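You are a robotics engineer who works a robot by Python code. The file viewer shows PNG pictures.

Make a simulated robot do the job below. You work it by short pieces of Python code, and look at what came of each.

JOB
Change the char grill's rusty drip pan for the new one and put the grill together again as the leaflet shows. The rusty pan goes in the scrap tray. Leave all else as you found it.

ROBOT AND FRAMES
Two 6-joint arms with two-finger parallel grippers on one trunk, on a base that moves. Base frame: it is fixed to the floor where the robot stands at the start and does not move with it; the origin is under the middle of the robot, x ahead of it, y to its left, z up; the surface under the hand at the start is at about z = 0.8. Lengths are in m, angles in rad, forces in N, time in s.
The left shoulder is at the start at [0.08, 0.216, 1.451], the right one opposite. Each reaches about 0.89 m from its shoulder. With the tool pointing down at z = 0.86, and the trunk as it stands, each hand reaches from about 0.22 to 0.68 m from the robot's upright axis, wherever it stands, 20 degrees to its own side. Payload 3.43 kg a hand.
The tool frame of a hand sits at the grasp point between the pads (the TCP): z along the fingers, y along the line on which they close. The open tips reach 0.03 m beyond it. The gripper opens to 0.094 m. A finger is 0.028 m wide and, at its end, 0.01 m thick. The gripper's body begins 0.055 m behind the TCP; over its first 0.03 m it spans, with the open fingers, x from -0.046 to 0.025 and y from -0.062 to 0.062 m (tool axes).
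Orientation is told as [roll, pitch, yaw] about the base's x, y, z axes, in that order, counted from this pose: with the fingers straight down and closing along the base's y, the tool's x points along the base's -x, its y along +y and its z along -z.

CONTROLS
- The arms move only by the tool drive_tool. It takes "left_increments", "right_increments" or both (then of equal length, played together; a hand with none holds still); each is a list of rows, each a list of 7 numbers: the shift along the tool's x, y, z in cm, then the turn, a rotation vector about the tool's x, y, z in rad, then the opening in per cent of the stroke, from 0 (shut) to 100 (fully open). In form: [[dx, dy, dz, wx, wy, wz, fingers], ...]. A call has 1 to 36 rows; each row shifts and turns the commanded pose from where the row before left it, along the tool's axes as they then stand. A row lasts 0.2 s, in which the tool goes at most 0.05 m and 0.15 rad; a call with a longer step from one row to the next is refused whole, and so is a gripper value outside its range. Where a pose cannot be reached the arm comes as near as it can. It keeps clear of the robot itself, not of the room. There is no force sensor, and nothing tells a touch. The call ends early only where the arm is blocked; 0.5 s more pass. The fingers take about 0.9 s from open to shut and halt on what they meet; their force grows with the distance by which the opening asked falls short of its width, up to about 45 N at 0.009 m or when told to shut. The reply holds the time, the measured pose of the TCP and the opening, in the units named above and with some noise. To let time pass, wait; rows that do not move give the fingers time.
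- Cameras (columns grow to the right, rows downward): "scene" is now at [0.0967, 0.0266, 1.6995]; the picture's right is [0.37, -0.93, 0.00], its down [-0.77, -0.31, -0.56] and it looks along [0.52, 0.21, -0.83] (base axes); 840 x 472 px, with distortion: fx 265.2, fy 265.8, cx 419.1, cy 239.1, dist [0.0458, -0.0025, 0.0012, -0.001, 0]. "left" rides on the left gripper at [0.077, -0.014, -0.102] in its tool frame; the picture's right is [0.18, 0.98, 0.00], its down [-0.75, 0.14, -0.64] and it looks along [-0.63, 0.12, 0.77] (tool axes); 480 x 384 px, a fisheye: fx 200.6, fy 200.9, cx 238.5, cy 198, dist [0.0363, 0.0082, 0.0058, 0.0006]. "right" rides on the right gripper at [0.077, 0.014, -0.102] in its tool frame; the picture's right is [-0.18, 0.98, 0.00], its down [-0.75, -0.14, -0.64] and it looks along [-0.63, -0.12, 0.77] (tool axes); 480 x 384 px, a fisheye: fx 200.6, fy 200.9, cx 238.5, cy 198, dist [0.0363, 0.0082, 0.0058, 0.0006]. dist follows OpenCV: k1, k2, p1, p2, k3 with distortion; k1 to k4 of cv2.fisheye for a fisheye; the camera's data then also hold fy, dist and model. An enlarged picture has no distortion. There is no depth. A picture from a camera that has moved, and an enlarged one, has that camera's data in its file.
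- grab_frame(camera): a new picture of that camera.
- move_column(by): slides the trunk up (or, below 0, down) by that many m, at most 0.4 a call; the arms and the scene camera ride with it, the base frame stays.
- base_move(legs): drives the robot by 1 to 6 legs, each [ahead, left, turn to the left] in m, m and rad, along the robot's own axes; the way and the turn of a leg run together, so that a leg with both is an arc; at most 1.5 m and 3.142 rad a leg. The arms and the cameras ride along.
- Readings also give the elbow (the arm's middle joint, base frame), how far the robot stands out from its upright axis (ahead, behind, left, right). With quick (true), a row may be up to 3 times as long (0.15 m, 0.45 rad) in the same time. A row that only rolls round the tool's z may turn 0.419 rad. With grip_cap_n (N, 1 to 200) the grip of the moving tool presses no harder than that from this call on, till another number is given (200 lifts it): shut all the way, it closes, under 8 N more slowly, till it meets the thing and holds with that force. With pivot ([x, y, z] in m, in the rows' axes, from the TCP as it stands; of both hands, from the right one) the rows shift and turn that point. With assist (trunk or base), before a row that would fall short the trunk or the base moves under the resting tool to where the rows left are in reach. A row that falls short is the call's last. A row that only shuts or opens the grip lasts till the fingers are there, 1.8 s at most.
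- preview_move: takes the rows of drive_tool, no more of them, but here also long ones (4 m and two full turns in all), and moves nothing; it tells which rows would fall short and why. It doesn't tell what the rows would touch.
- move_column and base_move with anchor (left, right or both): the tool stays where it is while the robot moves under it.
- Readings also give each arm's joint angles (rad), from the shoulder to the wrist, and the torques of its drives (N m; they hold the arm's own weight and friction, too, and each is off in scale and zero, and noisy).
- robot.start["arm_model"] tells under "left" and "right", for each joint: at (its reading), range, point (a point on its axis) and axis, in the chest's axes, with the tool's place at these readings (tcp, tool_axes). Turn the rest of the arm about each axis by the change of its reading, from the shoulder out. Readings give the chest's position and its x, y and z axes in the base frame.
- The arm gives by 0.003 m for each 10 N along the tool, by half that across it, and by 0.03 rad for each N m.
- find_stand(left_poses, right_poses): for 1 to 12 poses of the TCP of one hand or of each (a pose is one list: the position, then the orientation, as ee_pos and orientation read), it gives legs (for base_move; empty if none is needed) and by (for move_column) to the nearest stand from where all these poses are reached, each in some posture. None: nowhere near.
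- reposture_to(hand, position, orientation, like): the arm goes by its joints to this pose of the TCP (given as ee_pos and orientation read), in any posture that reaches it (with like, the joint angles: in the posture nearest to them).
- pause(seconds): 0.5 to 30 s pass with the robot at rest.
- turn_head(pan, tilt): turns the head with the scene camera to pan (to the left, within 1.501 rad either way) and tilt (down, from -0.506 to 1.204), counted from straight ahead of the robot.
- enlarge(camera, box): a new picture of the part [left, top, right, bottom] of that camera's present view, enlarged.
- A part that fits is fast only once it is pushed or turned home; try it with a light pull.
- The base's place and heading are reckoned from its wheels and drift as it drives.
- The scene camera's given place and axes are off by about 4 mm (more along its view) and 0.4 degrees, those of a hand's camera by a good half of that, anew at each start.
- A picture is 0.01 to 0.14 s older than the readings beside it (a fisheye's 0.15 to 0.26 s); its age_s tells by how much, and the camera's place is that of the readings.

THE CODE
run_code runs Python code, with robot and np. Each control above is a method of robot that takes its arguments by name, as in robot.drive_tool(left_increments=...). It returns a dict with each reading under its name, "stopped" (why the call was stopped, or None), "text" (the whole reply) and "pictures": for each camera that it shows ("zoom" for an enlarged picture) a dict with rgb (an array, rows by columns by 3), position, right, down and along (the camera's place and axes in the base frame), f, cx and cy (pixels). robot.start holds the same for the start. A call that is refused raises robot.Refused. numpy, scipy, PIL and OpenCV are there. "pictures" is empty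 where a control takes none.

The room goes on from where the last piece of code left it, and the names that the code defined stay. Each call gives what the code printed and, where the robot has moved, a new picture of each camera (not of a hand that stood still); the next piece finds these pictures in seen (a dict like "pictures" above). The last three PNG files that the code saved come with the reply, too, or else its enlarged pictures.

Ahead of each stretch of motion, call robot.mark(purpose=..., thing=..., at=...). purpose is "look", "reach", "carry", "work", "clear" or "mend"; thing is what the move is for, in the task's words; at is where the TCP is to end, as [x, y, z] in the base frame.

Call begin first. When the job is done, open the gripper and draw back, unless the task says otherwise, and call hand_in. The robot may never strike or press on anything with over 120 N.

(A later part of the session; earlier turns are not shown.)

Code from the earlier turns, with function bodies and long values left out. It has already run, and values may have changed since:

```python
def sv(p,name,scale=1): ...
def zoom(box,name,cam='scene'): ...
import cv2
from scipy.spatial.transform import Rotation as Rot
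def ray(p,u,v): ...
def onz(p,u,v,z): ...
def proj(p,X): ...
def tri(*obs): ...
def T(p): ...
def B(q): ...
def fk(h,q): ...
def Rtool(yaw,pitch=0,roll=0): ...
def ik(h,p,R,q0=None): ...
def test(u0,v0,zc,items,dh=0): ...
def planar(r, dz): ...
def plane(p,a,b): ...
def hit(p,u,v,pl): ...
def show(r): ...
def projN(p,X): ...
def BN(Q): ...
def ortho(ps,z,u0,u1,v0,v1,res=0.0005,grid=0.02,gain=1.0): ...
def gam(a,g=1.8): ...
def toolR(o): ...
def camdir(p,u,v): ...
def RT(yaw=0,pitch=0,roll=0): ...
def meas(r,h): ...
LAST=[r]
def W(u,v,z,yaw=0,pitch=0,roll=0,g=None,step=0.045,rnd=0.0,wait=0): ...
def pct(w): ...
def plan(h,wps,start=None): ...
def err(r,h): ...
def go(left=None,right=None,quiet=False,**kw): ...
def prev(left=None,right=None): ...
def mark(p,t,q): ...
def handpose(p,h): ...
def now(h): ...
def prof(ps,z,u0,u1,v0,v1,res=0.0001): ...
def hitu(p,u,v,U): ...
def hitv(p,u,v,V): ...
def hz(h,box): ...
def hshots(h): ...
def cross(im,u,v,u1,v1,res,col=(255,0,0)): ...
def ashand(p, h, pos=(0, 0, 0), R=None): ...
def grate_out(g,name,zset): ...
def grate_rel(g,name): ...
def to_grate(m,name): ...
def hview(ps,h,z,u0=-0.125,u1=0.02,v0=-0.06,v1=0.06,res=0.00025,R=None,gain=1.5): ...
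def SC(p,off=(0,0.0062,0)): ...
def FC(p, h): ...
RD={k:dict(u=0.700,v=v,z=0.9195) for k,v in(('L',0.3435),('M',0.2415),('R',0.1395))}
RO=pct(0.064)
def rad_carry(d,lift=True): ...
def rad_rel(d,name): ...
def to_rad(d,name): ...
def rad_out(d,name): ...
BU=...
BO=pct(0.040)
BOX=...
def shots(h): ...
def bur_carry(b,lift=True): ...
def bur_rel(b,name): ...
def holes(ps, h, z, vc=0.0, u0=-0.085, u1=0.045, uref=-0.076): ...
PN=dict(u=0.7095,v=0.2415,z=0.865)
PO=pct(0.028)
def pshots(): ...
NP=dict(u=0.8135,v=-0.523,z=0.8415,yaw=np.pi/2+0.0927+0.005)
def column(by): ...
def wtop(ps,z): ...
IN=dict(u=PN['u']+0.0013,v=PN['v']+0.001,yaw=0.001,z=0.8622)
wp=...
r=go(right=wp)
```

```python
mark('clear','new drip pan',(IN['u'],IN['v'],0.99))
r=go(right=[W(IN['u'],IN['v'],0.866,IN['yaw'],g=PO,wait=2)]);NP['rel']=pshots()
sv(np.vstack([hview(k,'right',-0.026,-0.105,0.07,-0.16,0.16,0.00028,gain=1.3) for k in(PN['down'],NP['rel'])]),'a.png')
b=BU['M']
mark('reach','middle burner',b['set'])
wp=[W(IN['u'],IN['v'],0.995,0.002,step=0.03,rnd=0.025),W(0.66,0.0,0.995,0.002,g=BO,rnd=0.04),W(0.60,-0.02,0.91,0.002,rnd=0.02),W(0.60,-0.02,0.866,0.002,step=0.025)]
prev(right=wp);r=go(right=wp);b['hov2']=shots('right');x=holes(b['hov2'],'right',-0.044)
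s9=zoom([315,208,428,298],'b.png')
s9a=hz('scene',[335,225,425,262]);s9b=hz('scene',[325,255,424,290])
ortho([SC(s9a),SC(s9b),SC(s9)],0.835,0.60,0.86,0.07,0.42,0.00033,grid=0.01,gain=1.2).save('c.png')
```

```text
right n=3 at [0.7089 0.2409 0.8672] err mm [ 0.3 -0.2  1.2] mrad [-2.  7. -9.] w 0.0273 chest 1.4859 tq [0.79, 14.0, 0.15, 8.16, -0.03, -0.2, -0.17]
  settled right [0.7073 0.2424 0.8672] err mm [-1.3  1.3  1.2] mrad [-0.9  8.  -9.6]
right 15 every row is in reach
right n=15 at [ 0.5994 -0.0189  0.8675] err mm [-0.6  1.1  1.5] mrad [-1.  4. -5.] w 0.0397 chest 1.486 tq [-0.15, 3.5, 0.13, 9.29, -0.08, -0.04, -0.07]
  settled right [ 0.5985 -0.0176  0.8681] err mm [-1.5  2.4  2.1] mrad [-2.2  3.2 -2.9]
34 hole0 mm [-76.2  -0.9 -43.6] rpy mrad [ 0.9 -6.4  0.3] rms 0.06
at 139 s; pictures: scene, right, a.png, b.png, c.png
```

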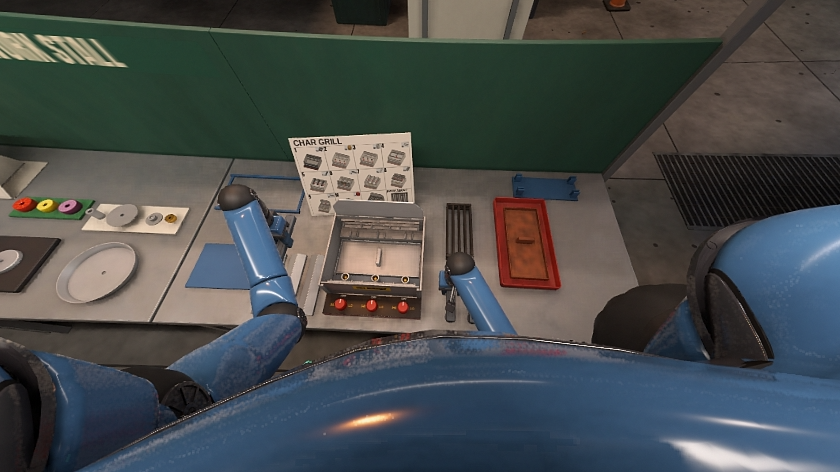

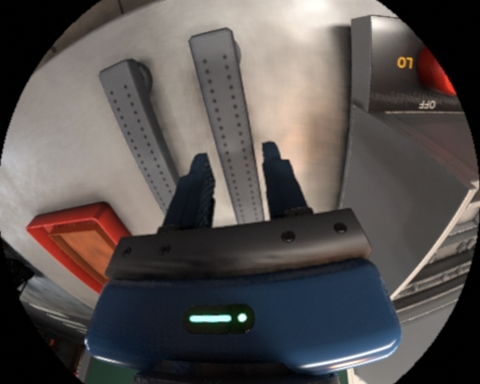

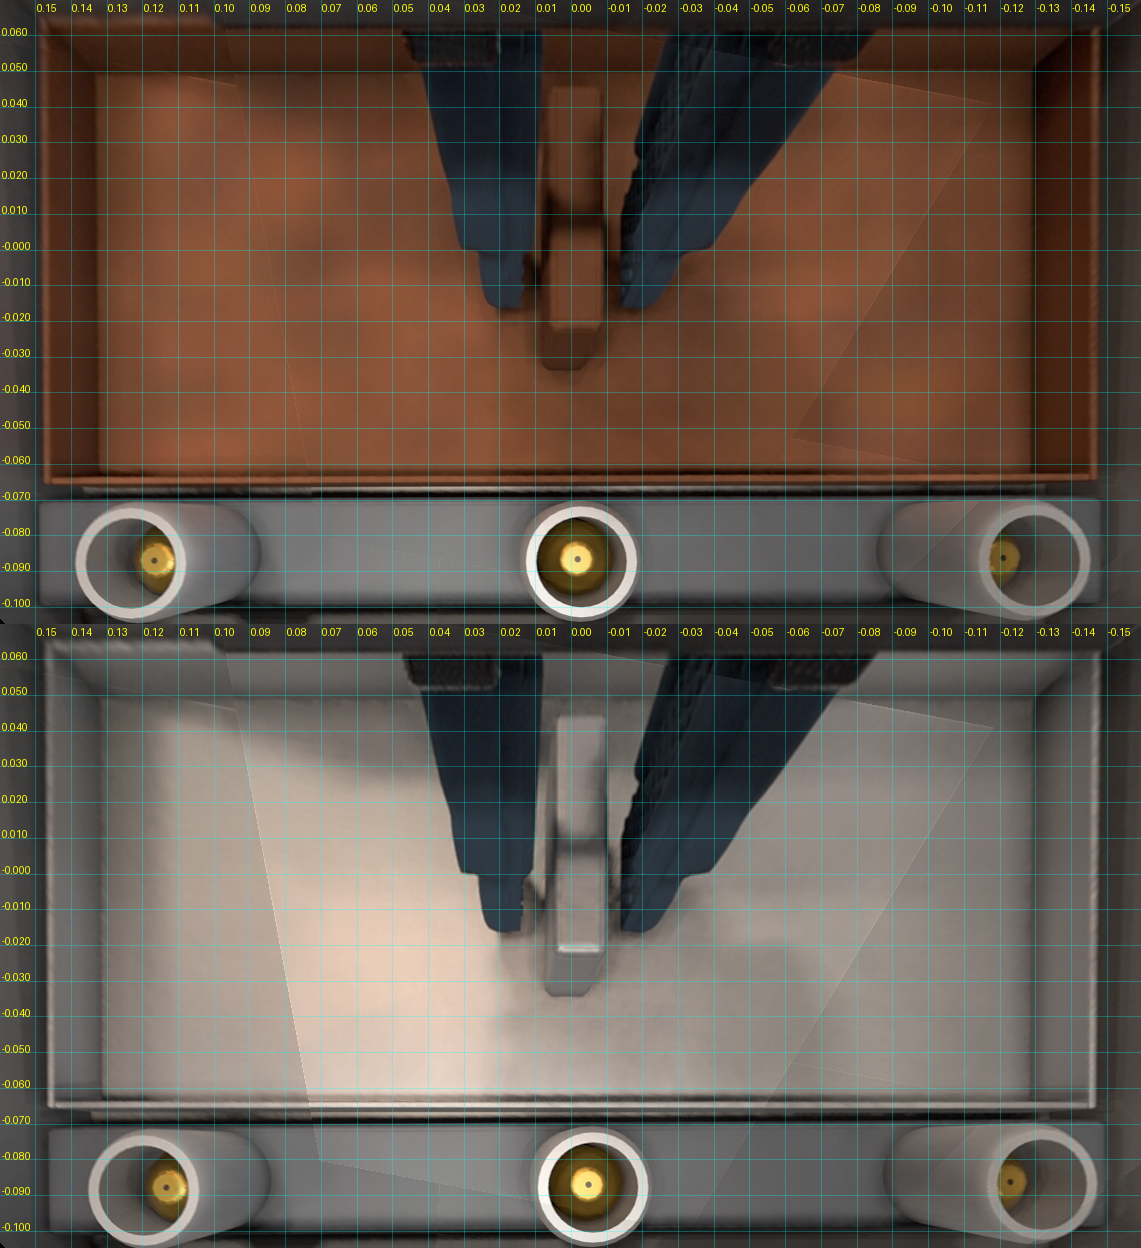

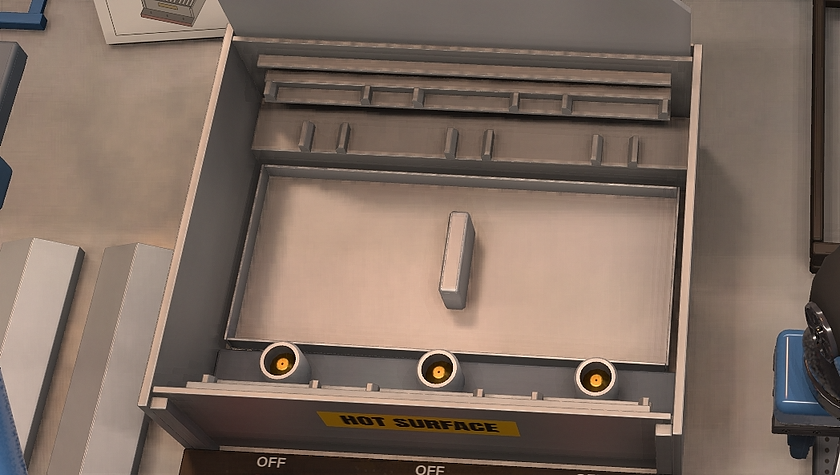

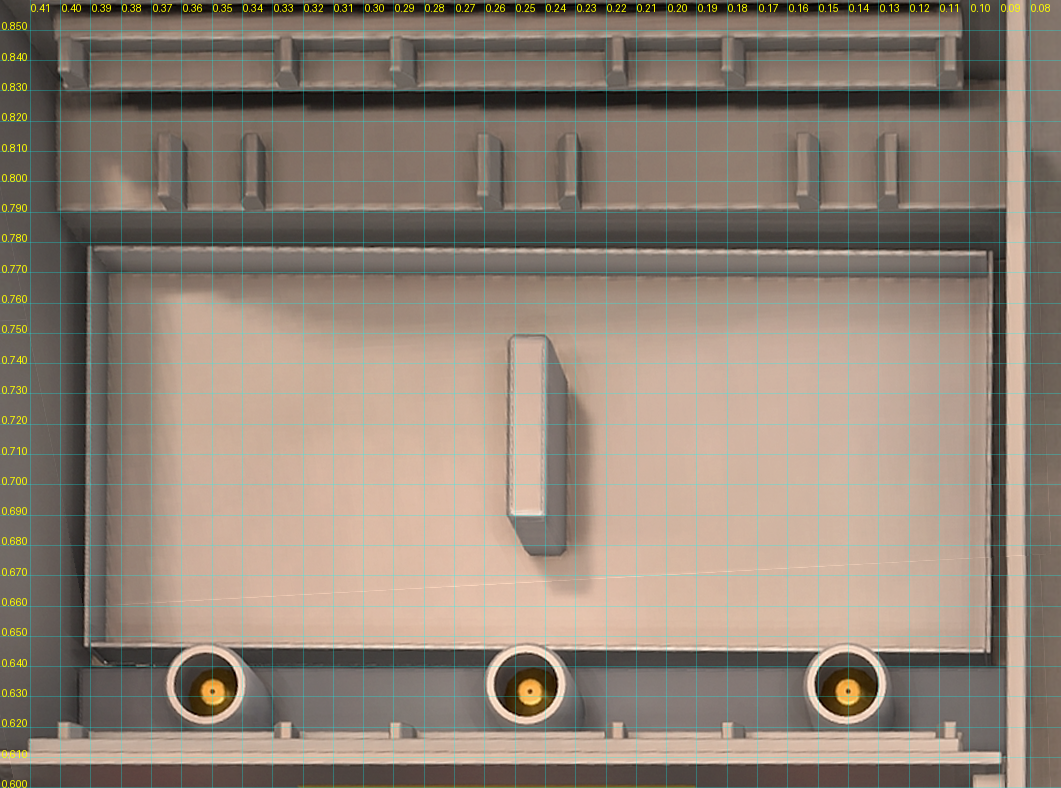

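```python
c=BU['L'];c['now']=shots('left');x=holes(c['now'],'left',-0.0135);print(c['xgrip']*1e3)
def reg(ref,cur,h,zref,zcur,u0,u1,v0,v1,res=0.0002,mask=None):
    # where the fixed background now lies in the hand's frame, against the reference shot
    f=lambda ps,z:cv2.GaussianBlur(cv2.cvtColor(np.array(ortho([ashand(p,h) for p in ps],z,u0,u1,v0,v1,res,grid=0)),cv2.COLOR_RGB2GRAY).astype(np.float32),(0,0),1.5)
    A,C=f(ref,zref),f(cur,zcur)
    hp=lambda a:(a-cv2.GaussianBlur(a,(0,0),12))
    M=np.eye(2,3,dtype=np.float32);mk=((A>3)&(C>3)).astype(np.uint8);mk=cv2.erode(mk,np.ones((25,25)))
    for sg in(8,4,1):
        cc,M=cv2.findTransformECC(cv2.GaussianBlur(hp(A),(0,0),sg),cv2.GaussianBlur(hp(C),(0,0),sg),M,cv2.MOTION_AFFINE if sg==1 else cv2.MOTION_EUCLIDEAN,(3,200,1e-6),mk,1)
    c0=np.array([(v1-0)/res if v0<0<v1 else (v1-v0)/2/res,(u1-u0)/2/res,1]);d=(M@c0-c0[:2])*res
    print('cc',round(cc,3),'background du,dv mm',np.round([-d[1]*1e3,-d[0]*1e3],1),'yaw mrad',round(-M[1,0]*1e3,1),'scale',round(M[0,0],4))
    return np.array([-d[1],-d[0],-M[1,0]])
mark('carry','left burner',(c['u'],c['v'],c['z']))
wl=[W(c['u'],c['v'],0.997,0,rnd=0.015),W(c['u'],c['v'],0.916,0,step=0.02)]
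prev(left=wl);r=go(left=wl);c['over']=shots('left');x=holes(c['over'],'left',-0.0135)
reg(c['grip'],c['over'],'left',-0.002,-0.022,-0.125,-0.098,-0.08,0.05)
sv(np.vstack([hview(c['grip'],'left',-0.034,-0.125,-0.04,-0.23,0.06),hview(c['over'],'left',-0.054,-0.125,-0.04,-0.23,0.06)]),'a.png')
```

```text
settled left [0.6883 0.5202 0.9972] err mm [-1.7  0.2  0.2] mrad [-2.2  1.2  1.1]
34 hole0 mm [-75.1  -0.3 -12.2] rpy mrad [-1.6 -6.2  2. ] rms 0.05
[-75.1375  -0.2127 -12.2921  -0.0957  -6.6578   1.1819]
left 9 every row is in reach
left n=9 at [0.7006 0.342  0.9158] err mm [ 0.1 -0.4 -0.2] mrad [-3.  2.  1.] w 0.0295 chest 1.486 tq [-2.54, 11.26, -0.22, 9.84, -0.02, 0.03, -0.21]
  settled left [0.7004 0.3412 0.9156] err mm [-0.1 -1.2 -0.4] mrad [-0.6  1.2  2.1]
34 hole0 mm [-75.1  -0.3 -12.3] rpy mrad [ 1.9 -6.5  2.6] rms 0.06
cc 0.795 background du,dv mm [ 1.4 -0.8] yaw mrad -2.0 scale 0.9699
at 141 s; pictures: scene, left, a.png
```

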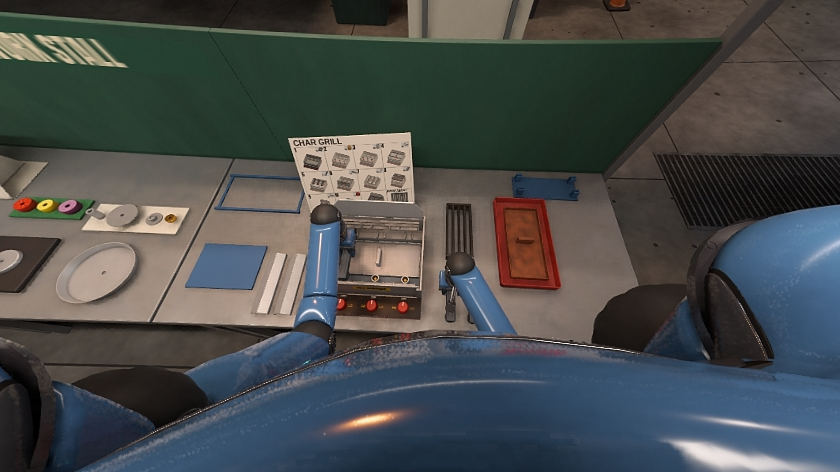

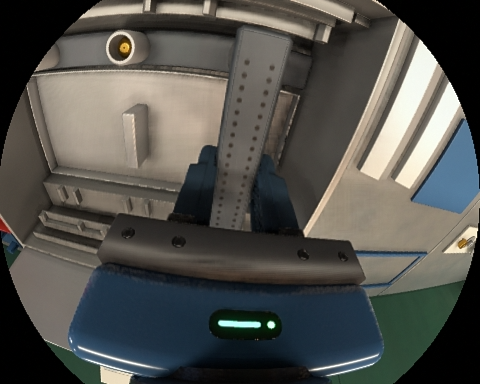

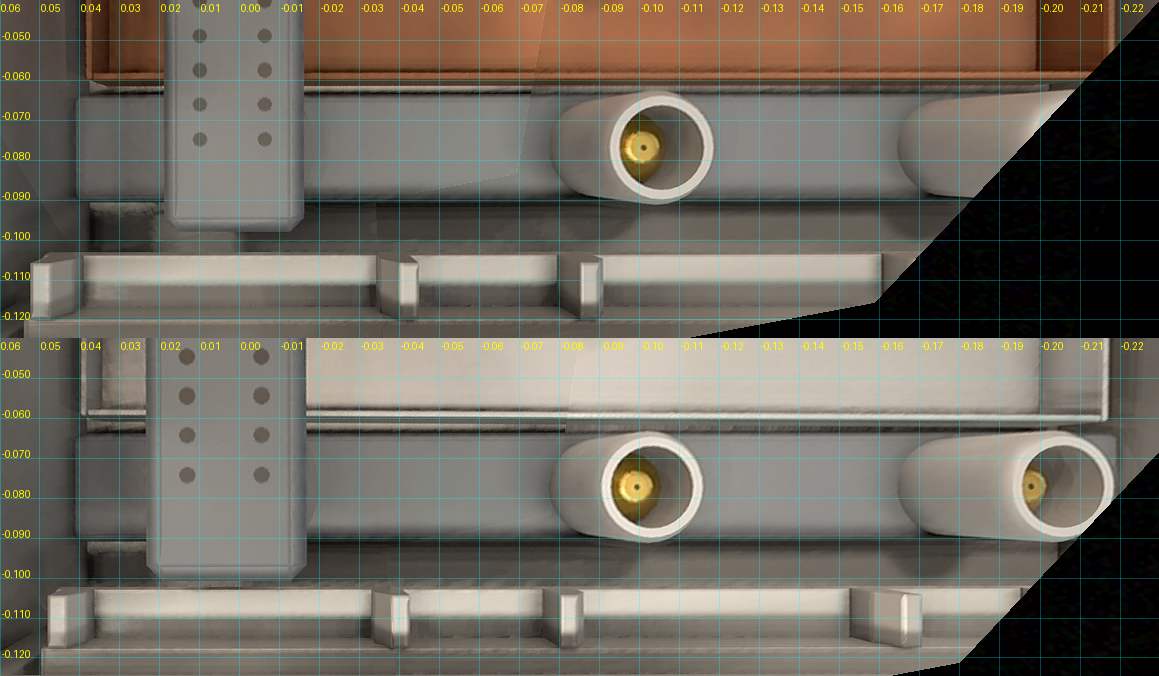

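```python
r=go(left=[W(c['u'],c['v'],c['z']-0.0005,0,step=0.006)]);c['in']=shots('left');x=holes(c['in'],'left',-0.0135)
sv(np.vstack([hview(c['grip'],'left',-0.034,-0.125,-0.04,-0.23,0.06),hview(c['in'],'left',-0.034,-0.125,-0.04,-0.23,0.06)]),'a.png')
```

```text
left n=5 at [0.7003 0.3431 0.8967] err mm [-0.2  0.7  1.2] mrad [-3.  2.  1.] w 0.0295 chest 1.4875 tq [-2.15, 11.18, -0.17, 8.17, -0.02, 0.1, -0.24]
  settled left [0.7009 0.3421 0.8958] err mm [ 0.4 -0.3  0.3] mrad [-1.9  1.7  0.6]
34 hole0 mm [-75.1  -0.3 -12.3] rpy mrad [-4.  -7.3  2.4] rms 0.08
at 142 s; pictures: scene, left, a.png
```

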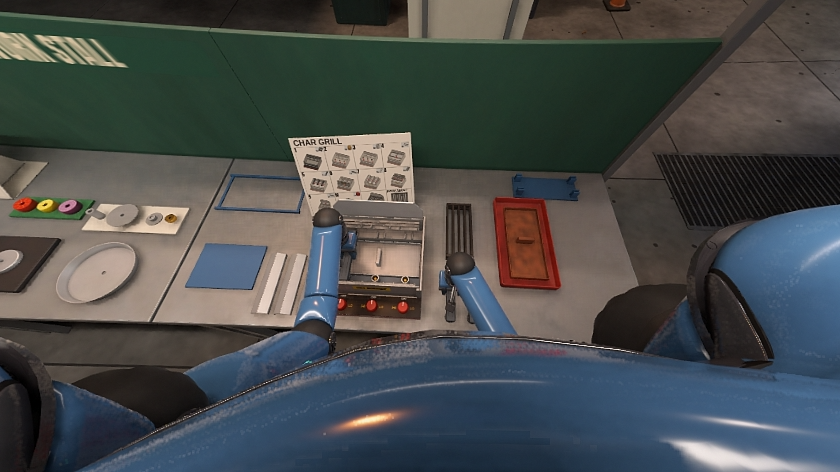

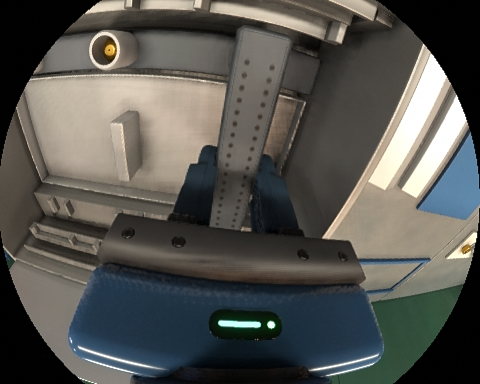

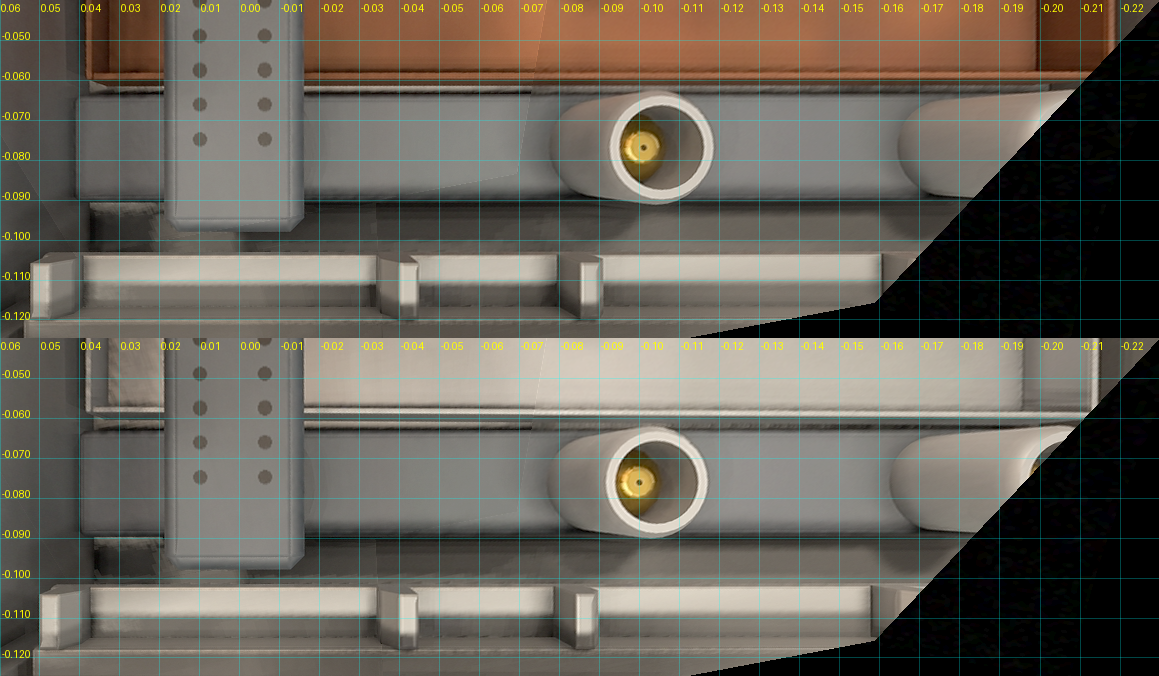

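```python
mark('clear','left burner',(c['u'],c['v'],0.99))
r=go(left=[W(c['u'],c['v'],c['z']-0.0005,0,g=BO)]);c['rel']=shots('left');x=holes(c['rel'],'left',-0.0135)
def dots(ps,h,z,guess,rad=0.004):
    # centre of the dark jet hole near each guess (hand frame, plane z)
    out=[]
    for gu,gv in guess:
        res=0.00005;im=np.array(ortho([ashand(p,h) for p in ps],z,gu-rad,gu+rad,gv-rad,gv+rad,res,grid=0)).astype(float)[...,0]
        d=cv2.GaussianBlur(im,(0,0),10)-cv2.GaussianBlur(im,(0,0),30);d[cv2.GaussianBlur(im,(0,0),30)<0.7*cv2.GaussianBlur(im,(0,0),30).max()]=0
        y,x=np.unravel_index(np.argmin(d),d.shape);out.append([gu+rad-y*res,gv+rad-x*res])
    return np.array(out)
for k in('grip','in','rel'): print(k,dots(c[k],'left',-0.034,[(-0.077,-0.1)])*1e3)
sv(np.vstack([hview(c[k],'left',-0.034,-0.125,-0.04,-0.23,0.06) for k in('grip','in','rel')]),'a.png')
rr=robot.grab_frame(camera='right')
e=zoom([328,262,392,292],'b.png')
```

```text
left n=1 at [0.7002 0.3437 0.8965] err mm [-0.3  1.3  1. ] mrad [-3.  2.  1.] w 0.0404 chest 1.4874 tq [-2.32, 10.06, -0.15, 8.5, 0.02, 0.07, -0.24]
  settled left [0.7013 0.3429 0.8948] err mm [ 0.8  0.5 -0.7] mrad [-1.5  3.3  2.2]
34 hole0 mm [-75.2  -0.3 -11.9] rpy mrad [-1.5 -6.6  2.6] rms 0.07
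grip [[ -76.8 -100.8]]
in [[-76.   -99.65]]
rel [[ -76.7 -101.7]]
at 143 s; pictures: scene, left, a.png, b.png
```

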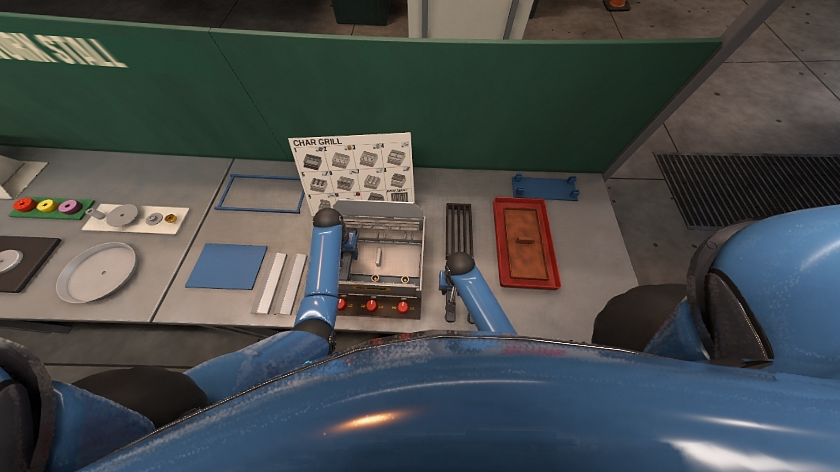

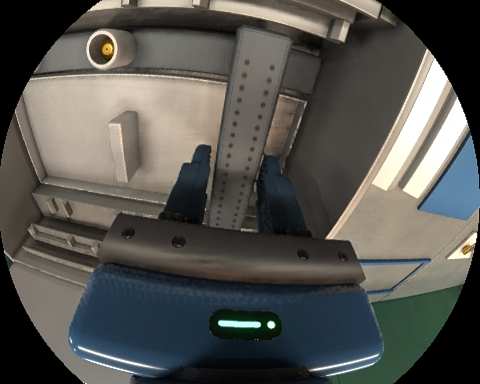

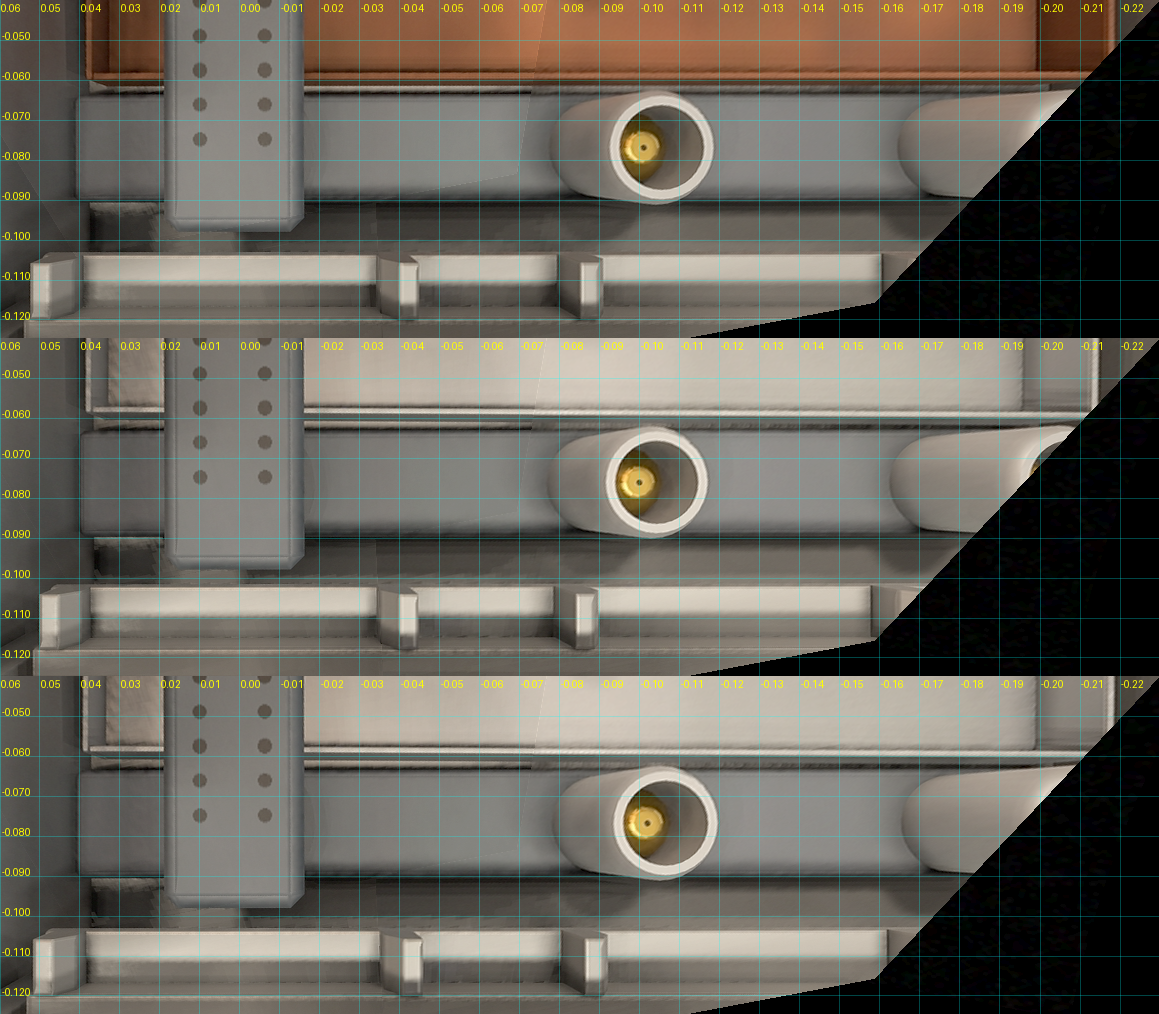

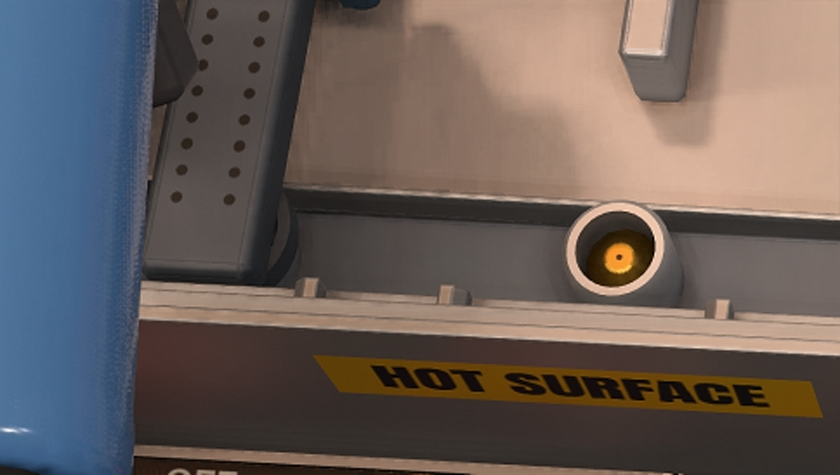

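```python
import time
def shots(h):
    time.sleep(0.35)
    p,t,Rt=now(h);return [hz(h,b) for b in BOX[h]]+[p]
b=BU['M'];gs=(0.60,-0.0205,0.8362)
mark('reach','middle burner',gs)
d=RD['R']
wl=[W(c['u'],c['v'],0.99,0,step=0.028,rnd=0.02),W(0.65,0.472,0.99,0,g=RO,rnd=0.03),W(*d['set'][:2],0.91,0,rnd=0.02),W(*d['set'][:2],0.862,0,step=0.025)]
wr=[W(*gs,0.002,step=0.012)]
prev(left=wl);r=go(left=wl,right=wr)
r=go(right=[W(*gs,0.002,g=pct(0.018))]);b['grip2']=shots('right');b['x2']=holes(b['grip2'],'right',-0.0135);print(b['xgrip']*1e3)
assert 0.026<r['right_width']<0.033
def bur_in(b,gs,name):
    dx=b['xgrip']-b['x2'];b['tgt']=np.array([b['u'],b['v'],b['z']])+dx[:3]*[1,0,1];print('target',b['tgt'])
    u,v,z=b['tgt'];mark('carry',name,b['tgt'])
    wp=[W(gs[0],gs[1],0.90,0.002,step=0.022,rnd=0.025),W(0.66,0.0,0.997,0.002,rnd=0.03),W(u,v,0.997,0.002,rnd=0.015),W(u,v,z+0.02,0.002,step=0.02)]
    prev(right=wp);r=go(right=wp);b['over']=shots('right');holes(b['over'],'right',-0.0135)
bur_in(b,gs,'middle burner')
sv(np.vstack([hview(b['grip'],'right',-0.036,-0.125,-0.04,-0.15,0.15),hview(b['over'],'right',-0.056,-0.125,-0.04,-0.15,0.15)]),'a.png')
```

```text
left 11 every row is in reach
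left n=11 at [0.609  0.4719 0.8622] err mm [-1.  -0.1  0.2] mrad [-4. -1.  3.] w 0.0634 chest 1.4875 tq [-2.29, 8.42, -0.22, 8.38, 0.03, 0.02, -0.24]
right n=11 at [ 0.6003 -0.02    0.8381] err mm [0.3 0.5 1.9] mrad [-1.  4. -5.] w 0.0397 chest 1.4875 tq [1.07, 4.17, -0.08, 8.4, -0.09, -0.11, -0.14]
right n=1 at [ 0.5998 -0.0203  0.8379] err mm [-0.2  0.2  1.7] mrad [-1.  4. -5.] w 0.0297 chest 1.4874 tq [-0.37, 4.36, 0.42, 9.54, -0.17, 0.18, -0.09]
  settled right [ 0.5983 -0.0194  0.8374] err mm [-1.7  1.1  1.2] mrad [-1.3  2.7 -2.8]
34 hole0 mm [-76.6  -0.3 -12.6] rpy mrad [ 1.4 -3.8 -0.2] rms 0.06
[-76.0133  -0.2465 -13.867   -2.0681  -5.1809  -0.0888]
target [0.7003 0.2414 0.8937]
right 16 every row is in reach
right n=16 at [0.7011 0.2423 0.9159] err mm [0.7 0.9 2.2] mrad [-1.  4. -5.] w 0.0177 chest 1.4875 tq [0.26, 13.08, 0.3, 9.31, -0.14, 0.02, -0.1]
  settled right [0.7005 0.2428 0.9156] err mm [0.1 1.4 1.9] mrad [-1.1  3.4 -3.3]
17 hole0 mm [-75.4   3.1   5.6] rpy mrad [ 28.  268.9 -58.5] rms 1.4
at 151 s; pictures: scene, right, left, a.png
```

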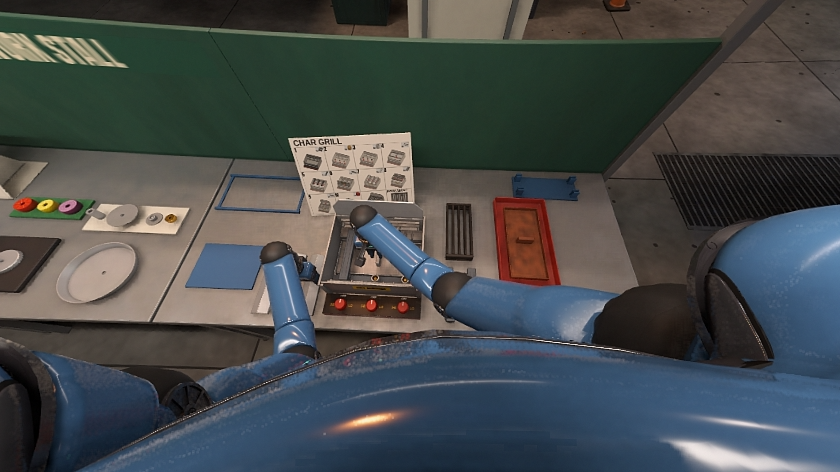

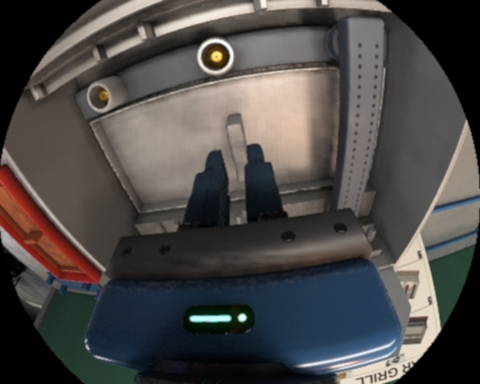

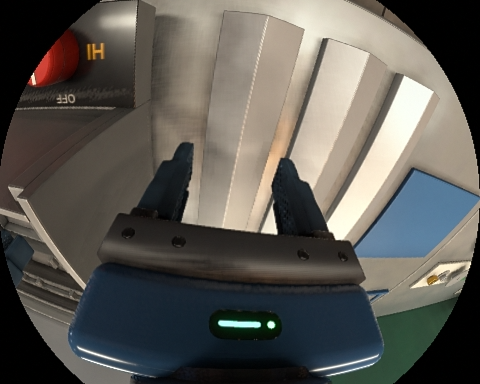

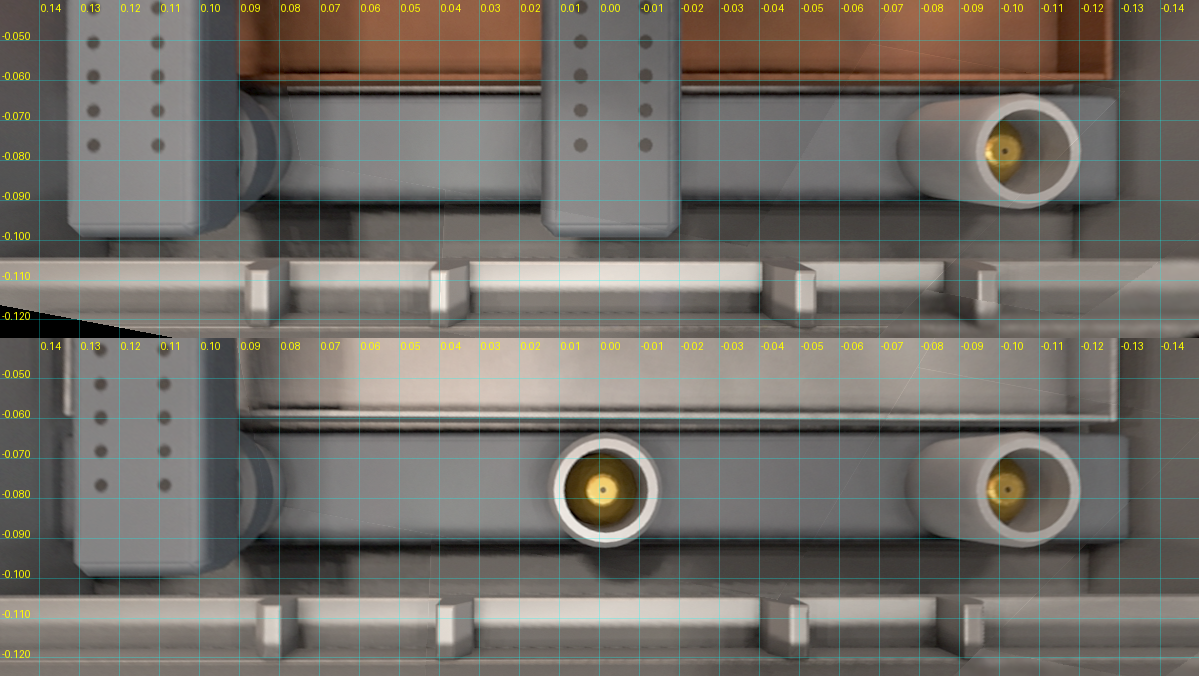

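```python
e=zoom([400,215,530,345],'a.png')
e2=zoom([0,150,140,330],'b.png','right')
e3=zoom([0,0,200,300],'c.png','left')
print(LAST[0]['text'])
rows,out=plan('right',[W(gs[0],gs[1],0.90,0.002,step=0.022,rnd=0.025),W(0.66,0.0,0.997,0.002,rnd=0.03),W(0.7,0.2414,0.997,0.002,rnd=0.015),W(0.7,0.2414,0.914,0.002,step=0.02)],start=[B(gs),RT(0.002),19.])
for o in out: print(T(o[0]))
```

```text
time_s: 151.1
left_ee_pos: [0.4446, 0.6289, 0.8621]
left_orientation: [-0.004, -0.001, 0.299]
left_width: 0.0634
left_joint angles: [0.312, 0.072, 0.0, 1.422, 0.002, -1.492, -0.513]
left_joint torques: [-2.19, 8.66, -0.21, 8.36, 0.03, 0.02, -0.24]
left_elbow: [0.2271, 0.3999, 1.1275]
right_ee_pos: [0.5999, 0.4363, 0.9159]
right_orientation: [-0.001, 0.004, 0.293]
right_width: 0.0177
right_joint angles: [-0.644, 0.443, 0.0, 1.07, 0.002, -1.517, 0.848]
right_joint torques: [0.26, 13.08, 0.3, 9.31, -0.14, 0.02, -0.1]
right_elbow: [0.4705, 0.1495, 1.1735]
right joints allow a turn about the tool's z of: [2.094, -3.84]
trunk travel left (down, up): [-0.819, 0.021]
robot x, y, heading: [0.2191, 0.1289, 0.498]
stands out: [0.537, 0.401, 0.383, 0.364]
chest position: [0.2187, 0.1285, 1.4875]
chest axes: [[0.878, 0.4786, -0.0001], [-0.4786, 0.878, 0.0001], [0.0001, 0.0, 1.0]]
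head pan, tilt: [-0.148, 1.1]
[ 0.6    -0.0205  0.8468]
[ 0.6    -0.0205  0.8679]
[ 0.6015 -0.02    0.8917]
[ 0.6156 -0.0152  0.9251]
[ 0.6379 -0.0075  0.9613]
[0.6592 0.0097 0.9929]
[0.6685 0.0512 0.997 ]
[0.6755 0.0938 0.997 ]
[0.6826 0.1364 0.997 ]
[0.6897 0.1791 0.997 ]
[0.6967 0.2217 0.997 ]
[0.7    0.2414 0.9812]
[0.7    0.2414 0.962 ]
[0.7    0.2414 0.9428]
[0.7    0.2414 0.9236]
[0.7    0.2414 0.914 ]
at 151 s; pictures: a.png, b.png, c.png
```

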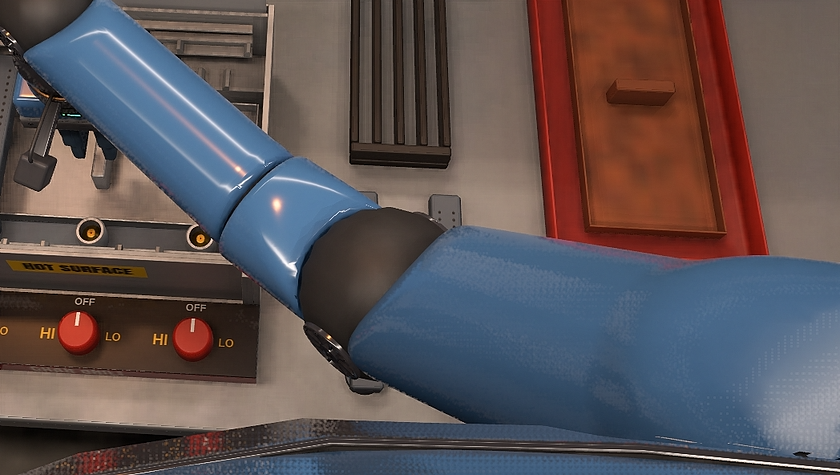

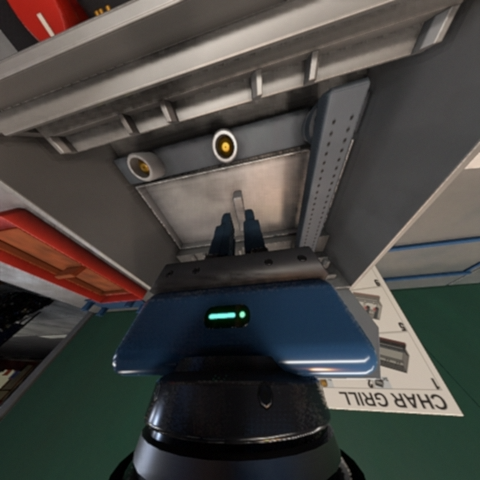

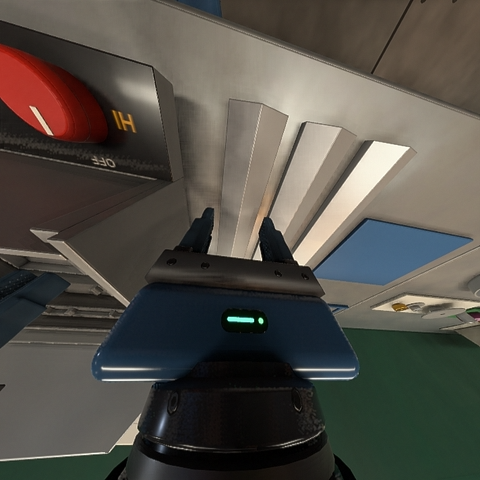

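```python
mark('mend','middle burner',gs)
wp=[W(0.70,0.2414,0.995,0.002,step=0.03,rnd=0.025),W(0.66,0.0,0.995,0.002,g=BO,rnd=0.04),W(0.60,-0.02,0.915,0.002,rnd=0.02),W(0.60,-0.02,0.875,0.002,step=0.025)]
r=go(right=wp);b['hov3']=shots('right')
sv(hview(b['hov3'],'right',-0.052,-0.125,0.11,-0.12,0.08,0.00025,gain=1.4),'a.png')
x=holes(b['hov3'],'right',-0.052)
```

```text
right n=13 at [ 0.5999 -0.0188  0.8784] err mm [-0.1  1.2  3.4] mrad [ 1.  3. -3.] w 0.04 chest 1.4875 tq [0.37, 3.11, 0.41, 9.38, -0.08, 0.04, -0.02]
  settled right [ 0.5995 -0.018   0.8766] err mm [-0.5  2.   1.6] mrad [-1.9  1.1 -1. ]
31 hole0 mm [-76.7   0.8 -55.7] rpy mrad [ 2.2 -4.7 25.7] rms 0.05
at 154 s; pictures: scene, right, a.png
```

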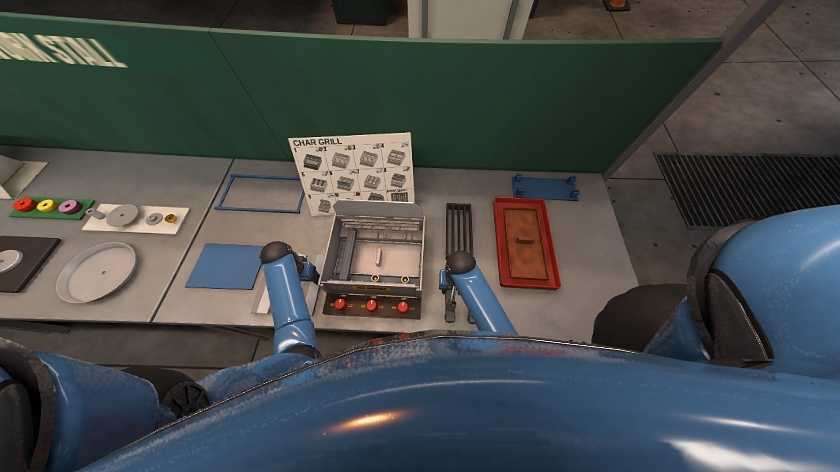

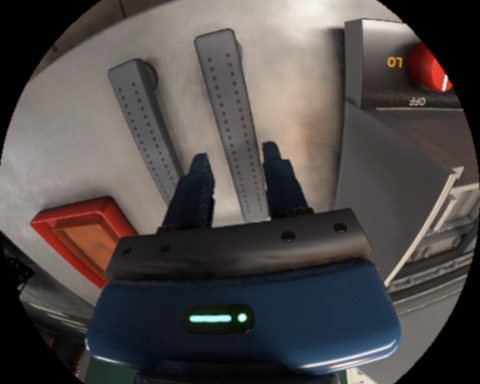

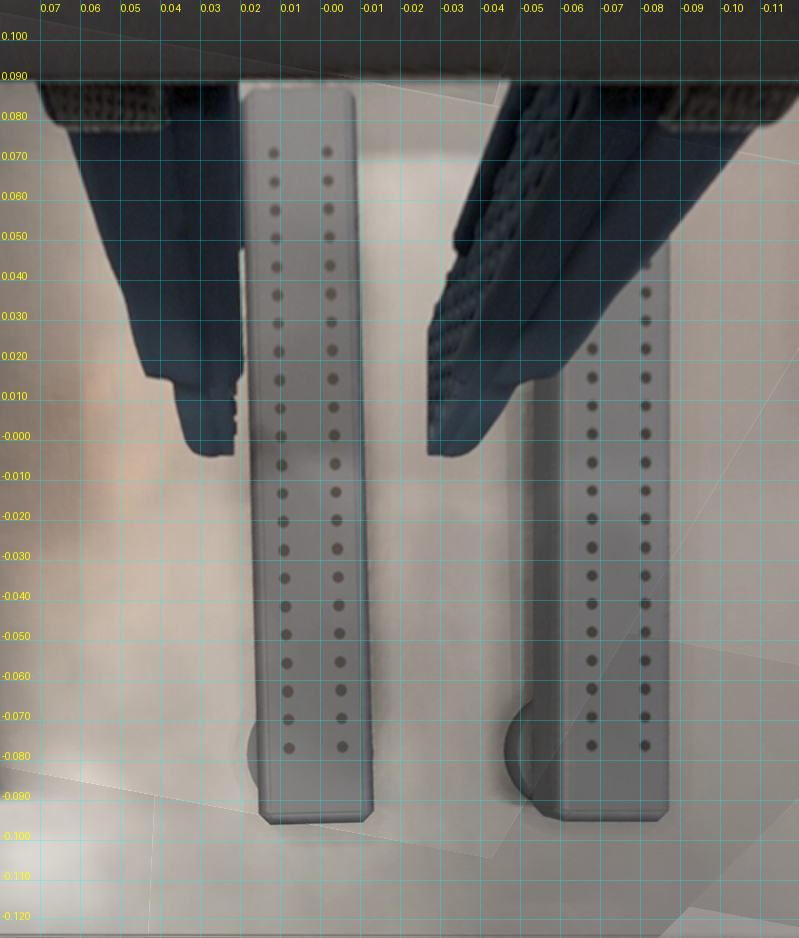

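```python
b['hov3']=shots('right');x=holes(b['hov3'],'right',-0.054)
ctr=x[:3]+Rot.from_euler('xyz',x[3:]).as_matrix()@[0.076,0,0]
gs=(0.60+ctr[0],-0.02+ctr[1],0.836);gy=0.002+x[5];print(gs,gy)
r=go(right=[W(gs[0],gs[1],0.858,gy,step=0.014,rnd=0.006),W(*gs,gy,step=0.012)])
r=go(right=[W(*gs,gy,g=0)]);b['grip2']=shots('right');b['x2']=holes(b['grip2'],'right',-0.0135)
assert 0.026<r['right_width']<0.033
r=go(right=[W(gs[0],gs[1],0.875,gy,step=0.009)]);b['lift2']=shots('right');x=holes(b['lift2'],'right',-0.0135)
```

```text
settled right [ 0.5995 -0.018   0.8766] err mm [-0.5  2.   1.6] mrad [-1.9  1.1 -1. ]
32 hole0 mm [-76.7   0.8 -55.6] rpy mrad [ 1.8 -4.2 26.1] rms 0.05
(np.float64(0.5992458492366913), np.float64(-0.017178233758524838), 0.836) 0.028093041382902736
right n=5 at [ 0.5991 -0.017   0.838 ] err mm [-0.1  0.2  2. ] mrad [-2.1  1.9 -5.1] w 0.04 chest 1.4875 tq [0.37, 4.38, -0.35, 9.18, -0.15, -0.04, -0.18]
right n=1 at [ 0.5992 -0.0168  0.8379] err mm [-0.1  0.4  1.9] mrad [-2.1  1.9 -5.1] w 0.0298 chest 1.4875 tq [0.31, 4.23, 0.15, 8.44, -0.18, -0.04, -0.17]
  settled right [ 0.5976 -0.0154  0.8373] err mm [-1.7  1.8  1.3] mrad [-1.7  2.2 -3.5]
34 hole0 mm [-76.2  -0.5 -13. ] rpy mrad [ 5.5 -2.2  2.4] rms 0.06
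right n=6 at [ 0.5983 -0.0166  0.8776] err mm [-1.   0.5  2.6] mrad [-2.1  1.9 -5.1] w 0.0294 chest 1.4874 tq [0.68, 4.71, 0.39, 9.93, -0.1, -0.15, -0.14]
  settled right [ 0.5978 -0.0163  0.8756] err mm [-1.5  0.9  0.6] mrad [-0.5  2.2 -4.3]
34 hole0 mm [-76.2  -0.5 -13. ] rpy mrad [ 3.9 -2.6  1.9] rms 0.06
at 158 s; pictures: scene, right, 532_zoom.png, 533_zoom.png, 534_zoom.png
```

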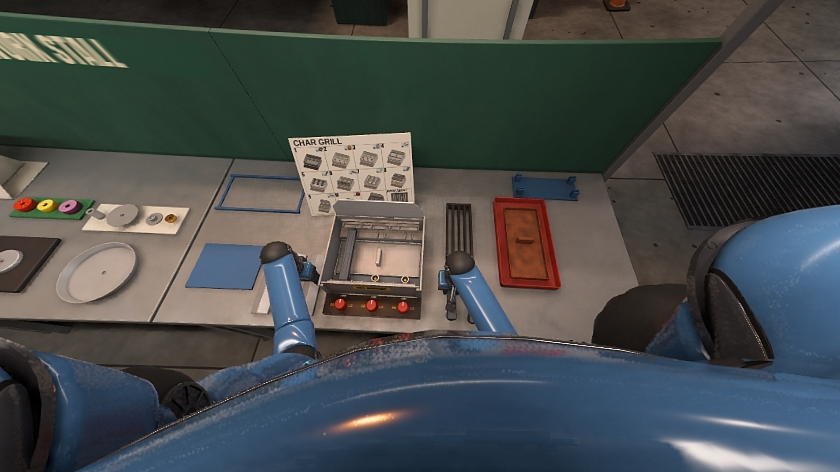

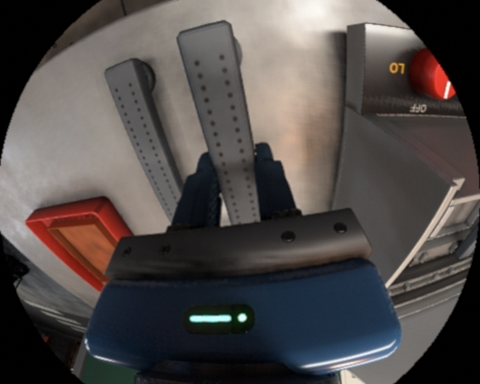

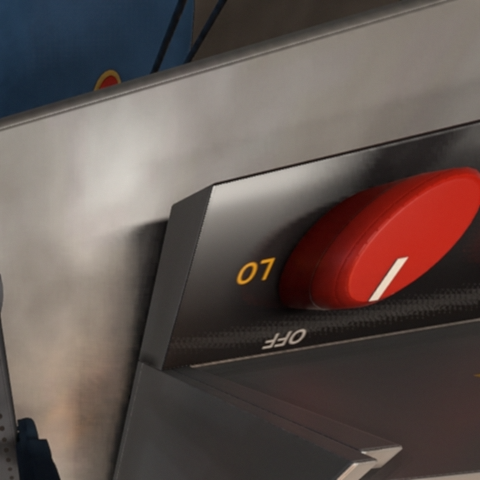

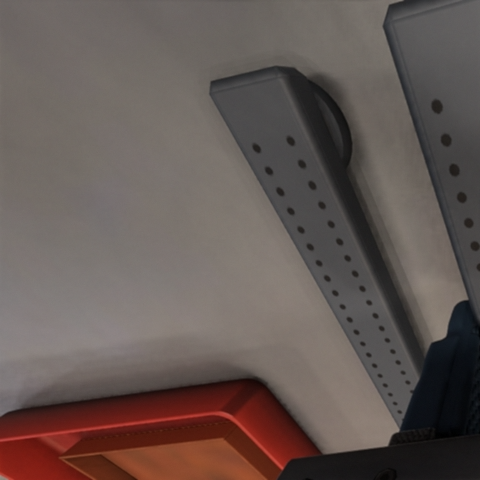

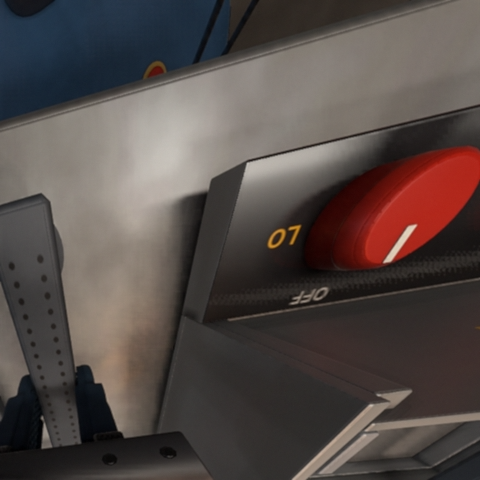

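```python
def bur_over(b,name,dv=0):
    dx=b['xgrip']-b['x2'];b['tgt']=np.array([b['u'],b['v']+dv,b['z']])+dx[:3]*[1,0,1];print('target',b['tgt'])
    u,v,z=b['tgt'];mark('carry',name,b['tgt'])
    wp=[W(0.66,0.0,0.992,0.002,rnd=0.03,step=0.025),W(u,v,0.992,0.002,rnd=0.015,step=0.035),W(u,v,z+0.02,0.002,step=0.018)]
    prev(right=wp);r=go(right=wp);b['over']=shots('right')
    assert 0.026<r['right_width']<0.033
    return holes(b['over'],'right',-0.0135)
x=bur_over(b,'middle burner',-0.0004)
print(dots(b['grip'],'right',-0.036,[(-0.078,-0.101)])*1e3,dots(b['over'],'right',-0.056,[(-0.078,-0.101)])*1e3)
sv(np.vstack([hview(b['grip'],'right',-0.036,-0.125,-0.04,-0.15,0.15),hview(b['over'],'right',-0.056,-0.125,-0.04,-0.15,0.15)]),'a.png')
```

```text
target [0.7    0.241  0.8941]
right 17 every row is in reach
right n=17 at [0.7016 0.2422 0.9158] err mm [1.6 1.2 1.7] mrad [ 1.  4. -5.] w 0.0294 chest 1.4875 tq [0.22, 14.19, 0.45, 11.32, -0.15, -0.11, -0.04]
  settled right [0.7001 0.2424 0.9158] err mm [0.1 1.4 1.6] mrad [-0.   4.5 -4. ]
34 hole0 mm [-76.1  -0.5 -13.1] rpy mrad [-0.2 -2.6  2.4] rms 0.05
[[-74. -97.]] [[ -76.8 -100.4]]
at 162 s; pictures: scene, right, a.png
```

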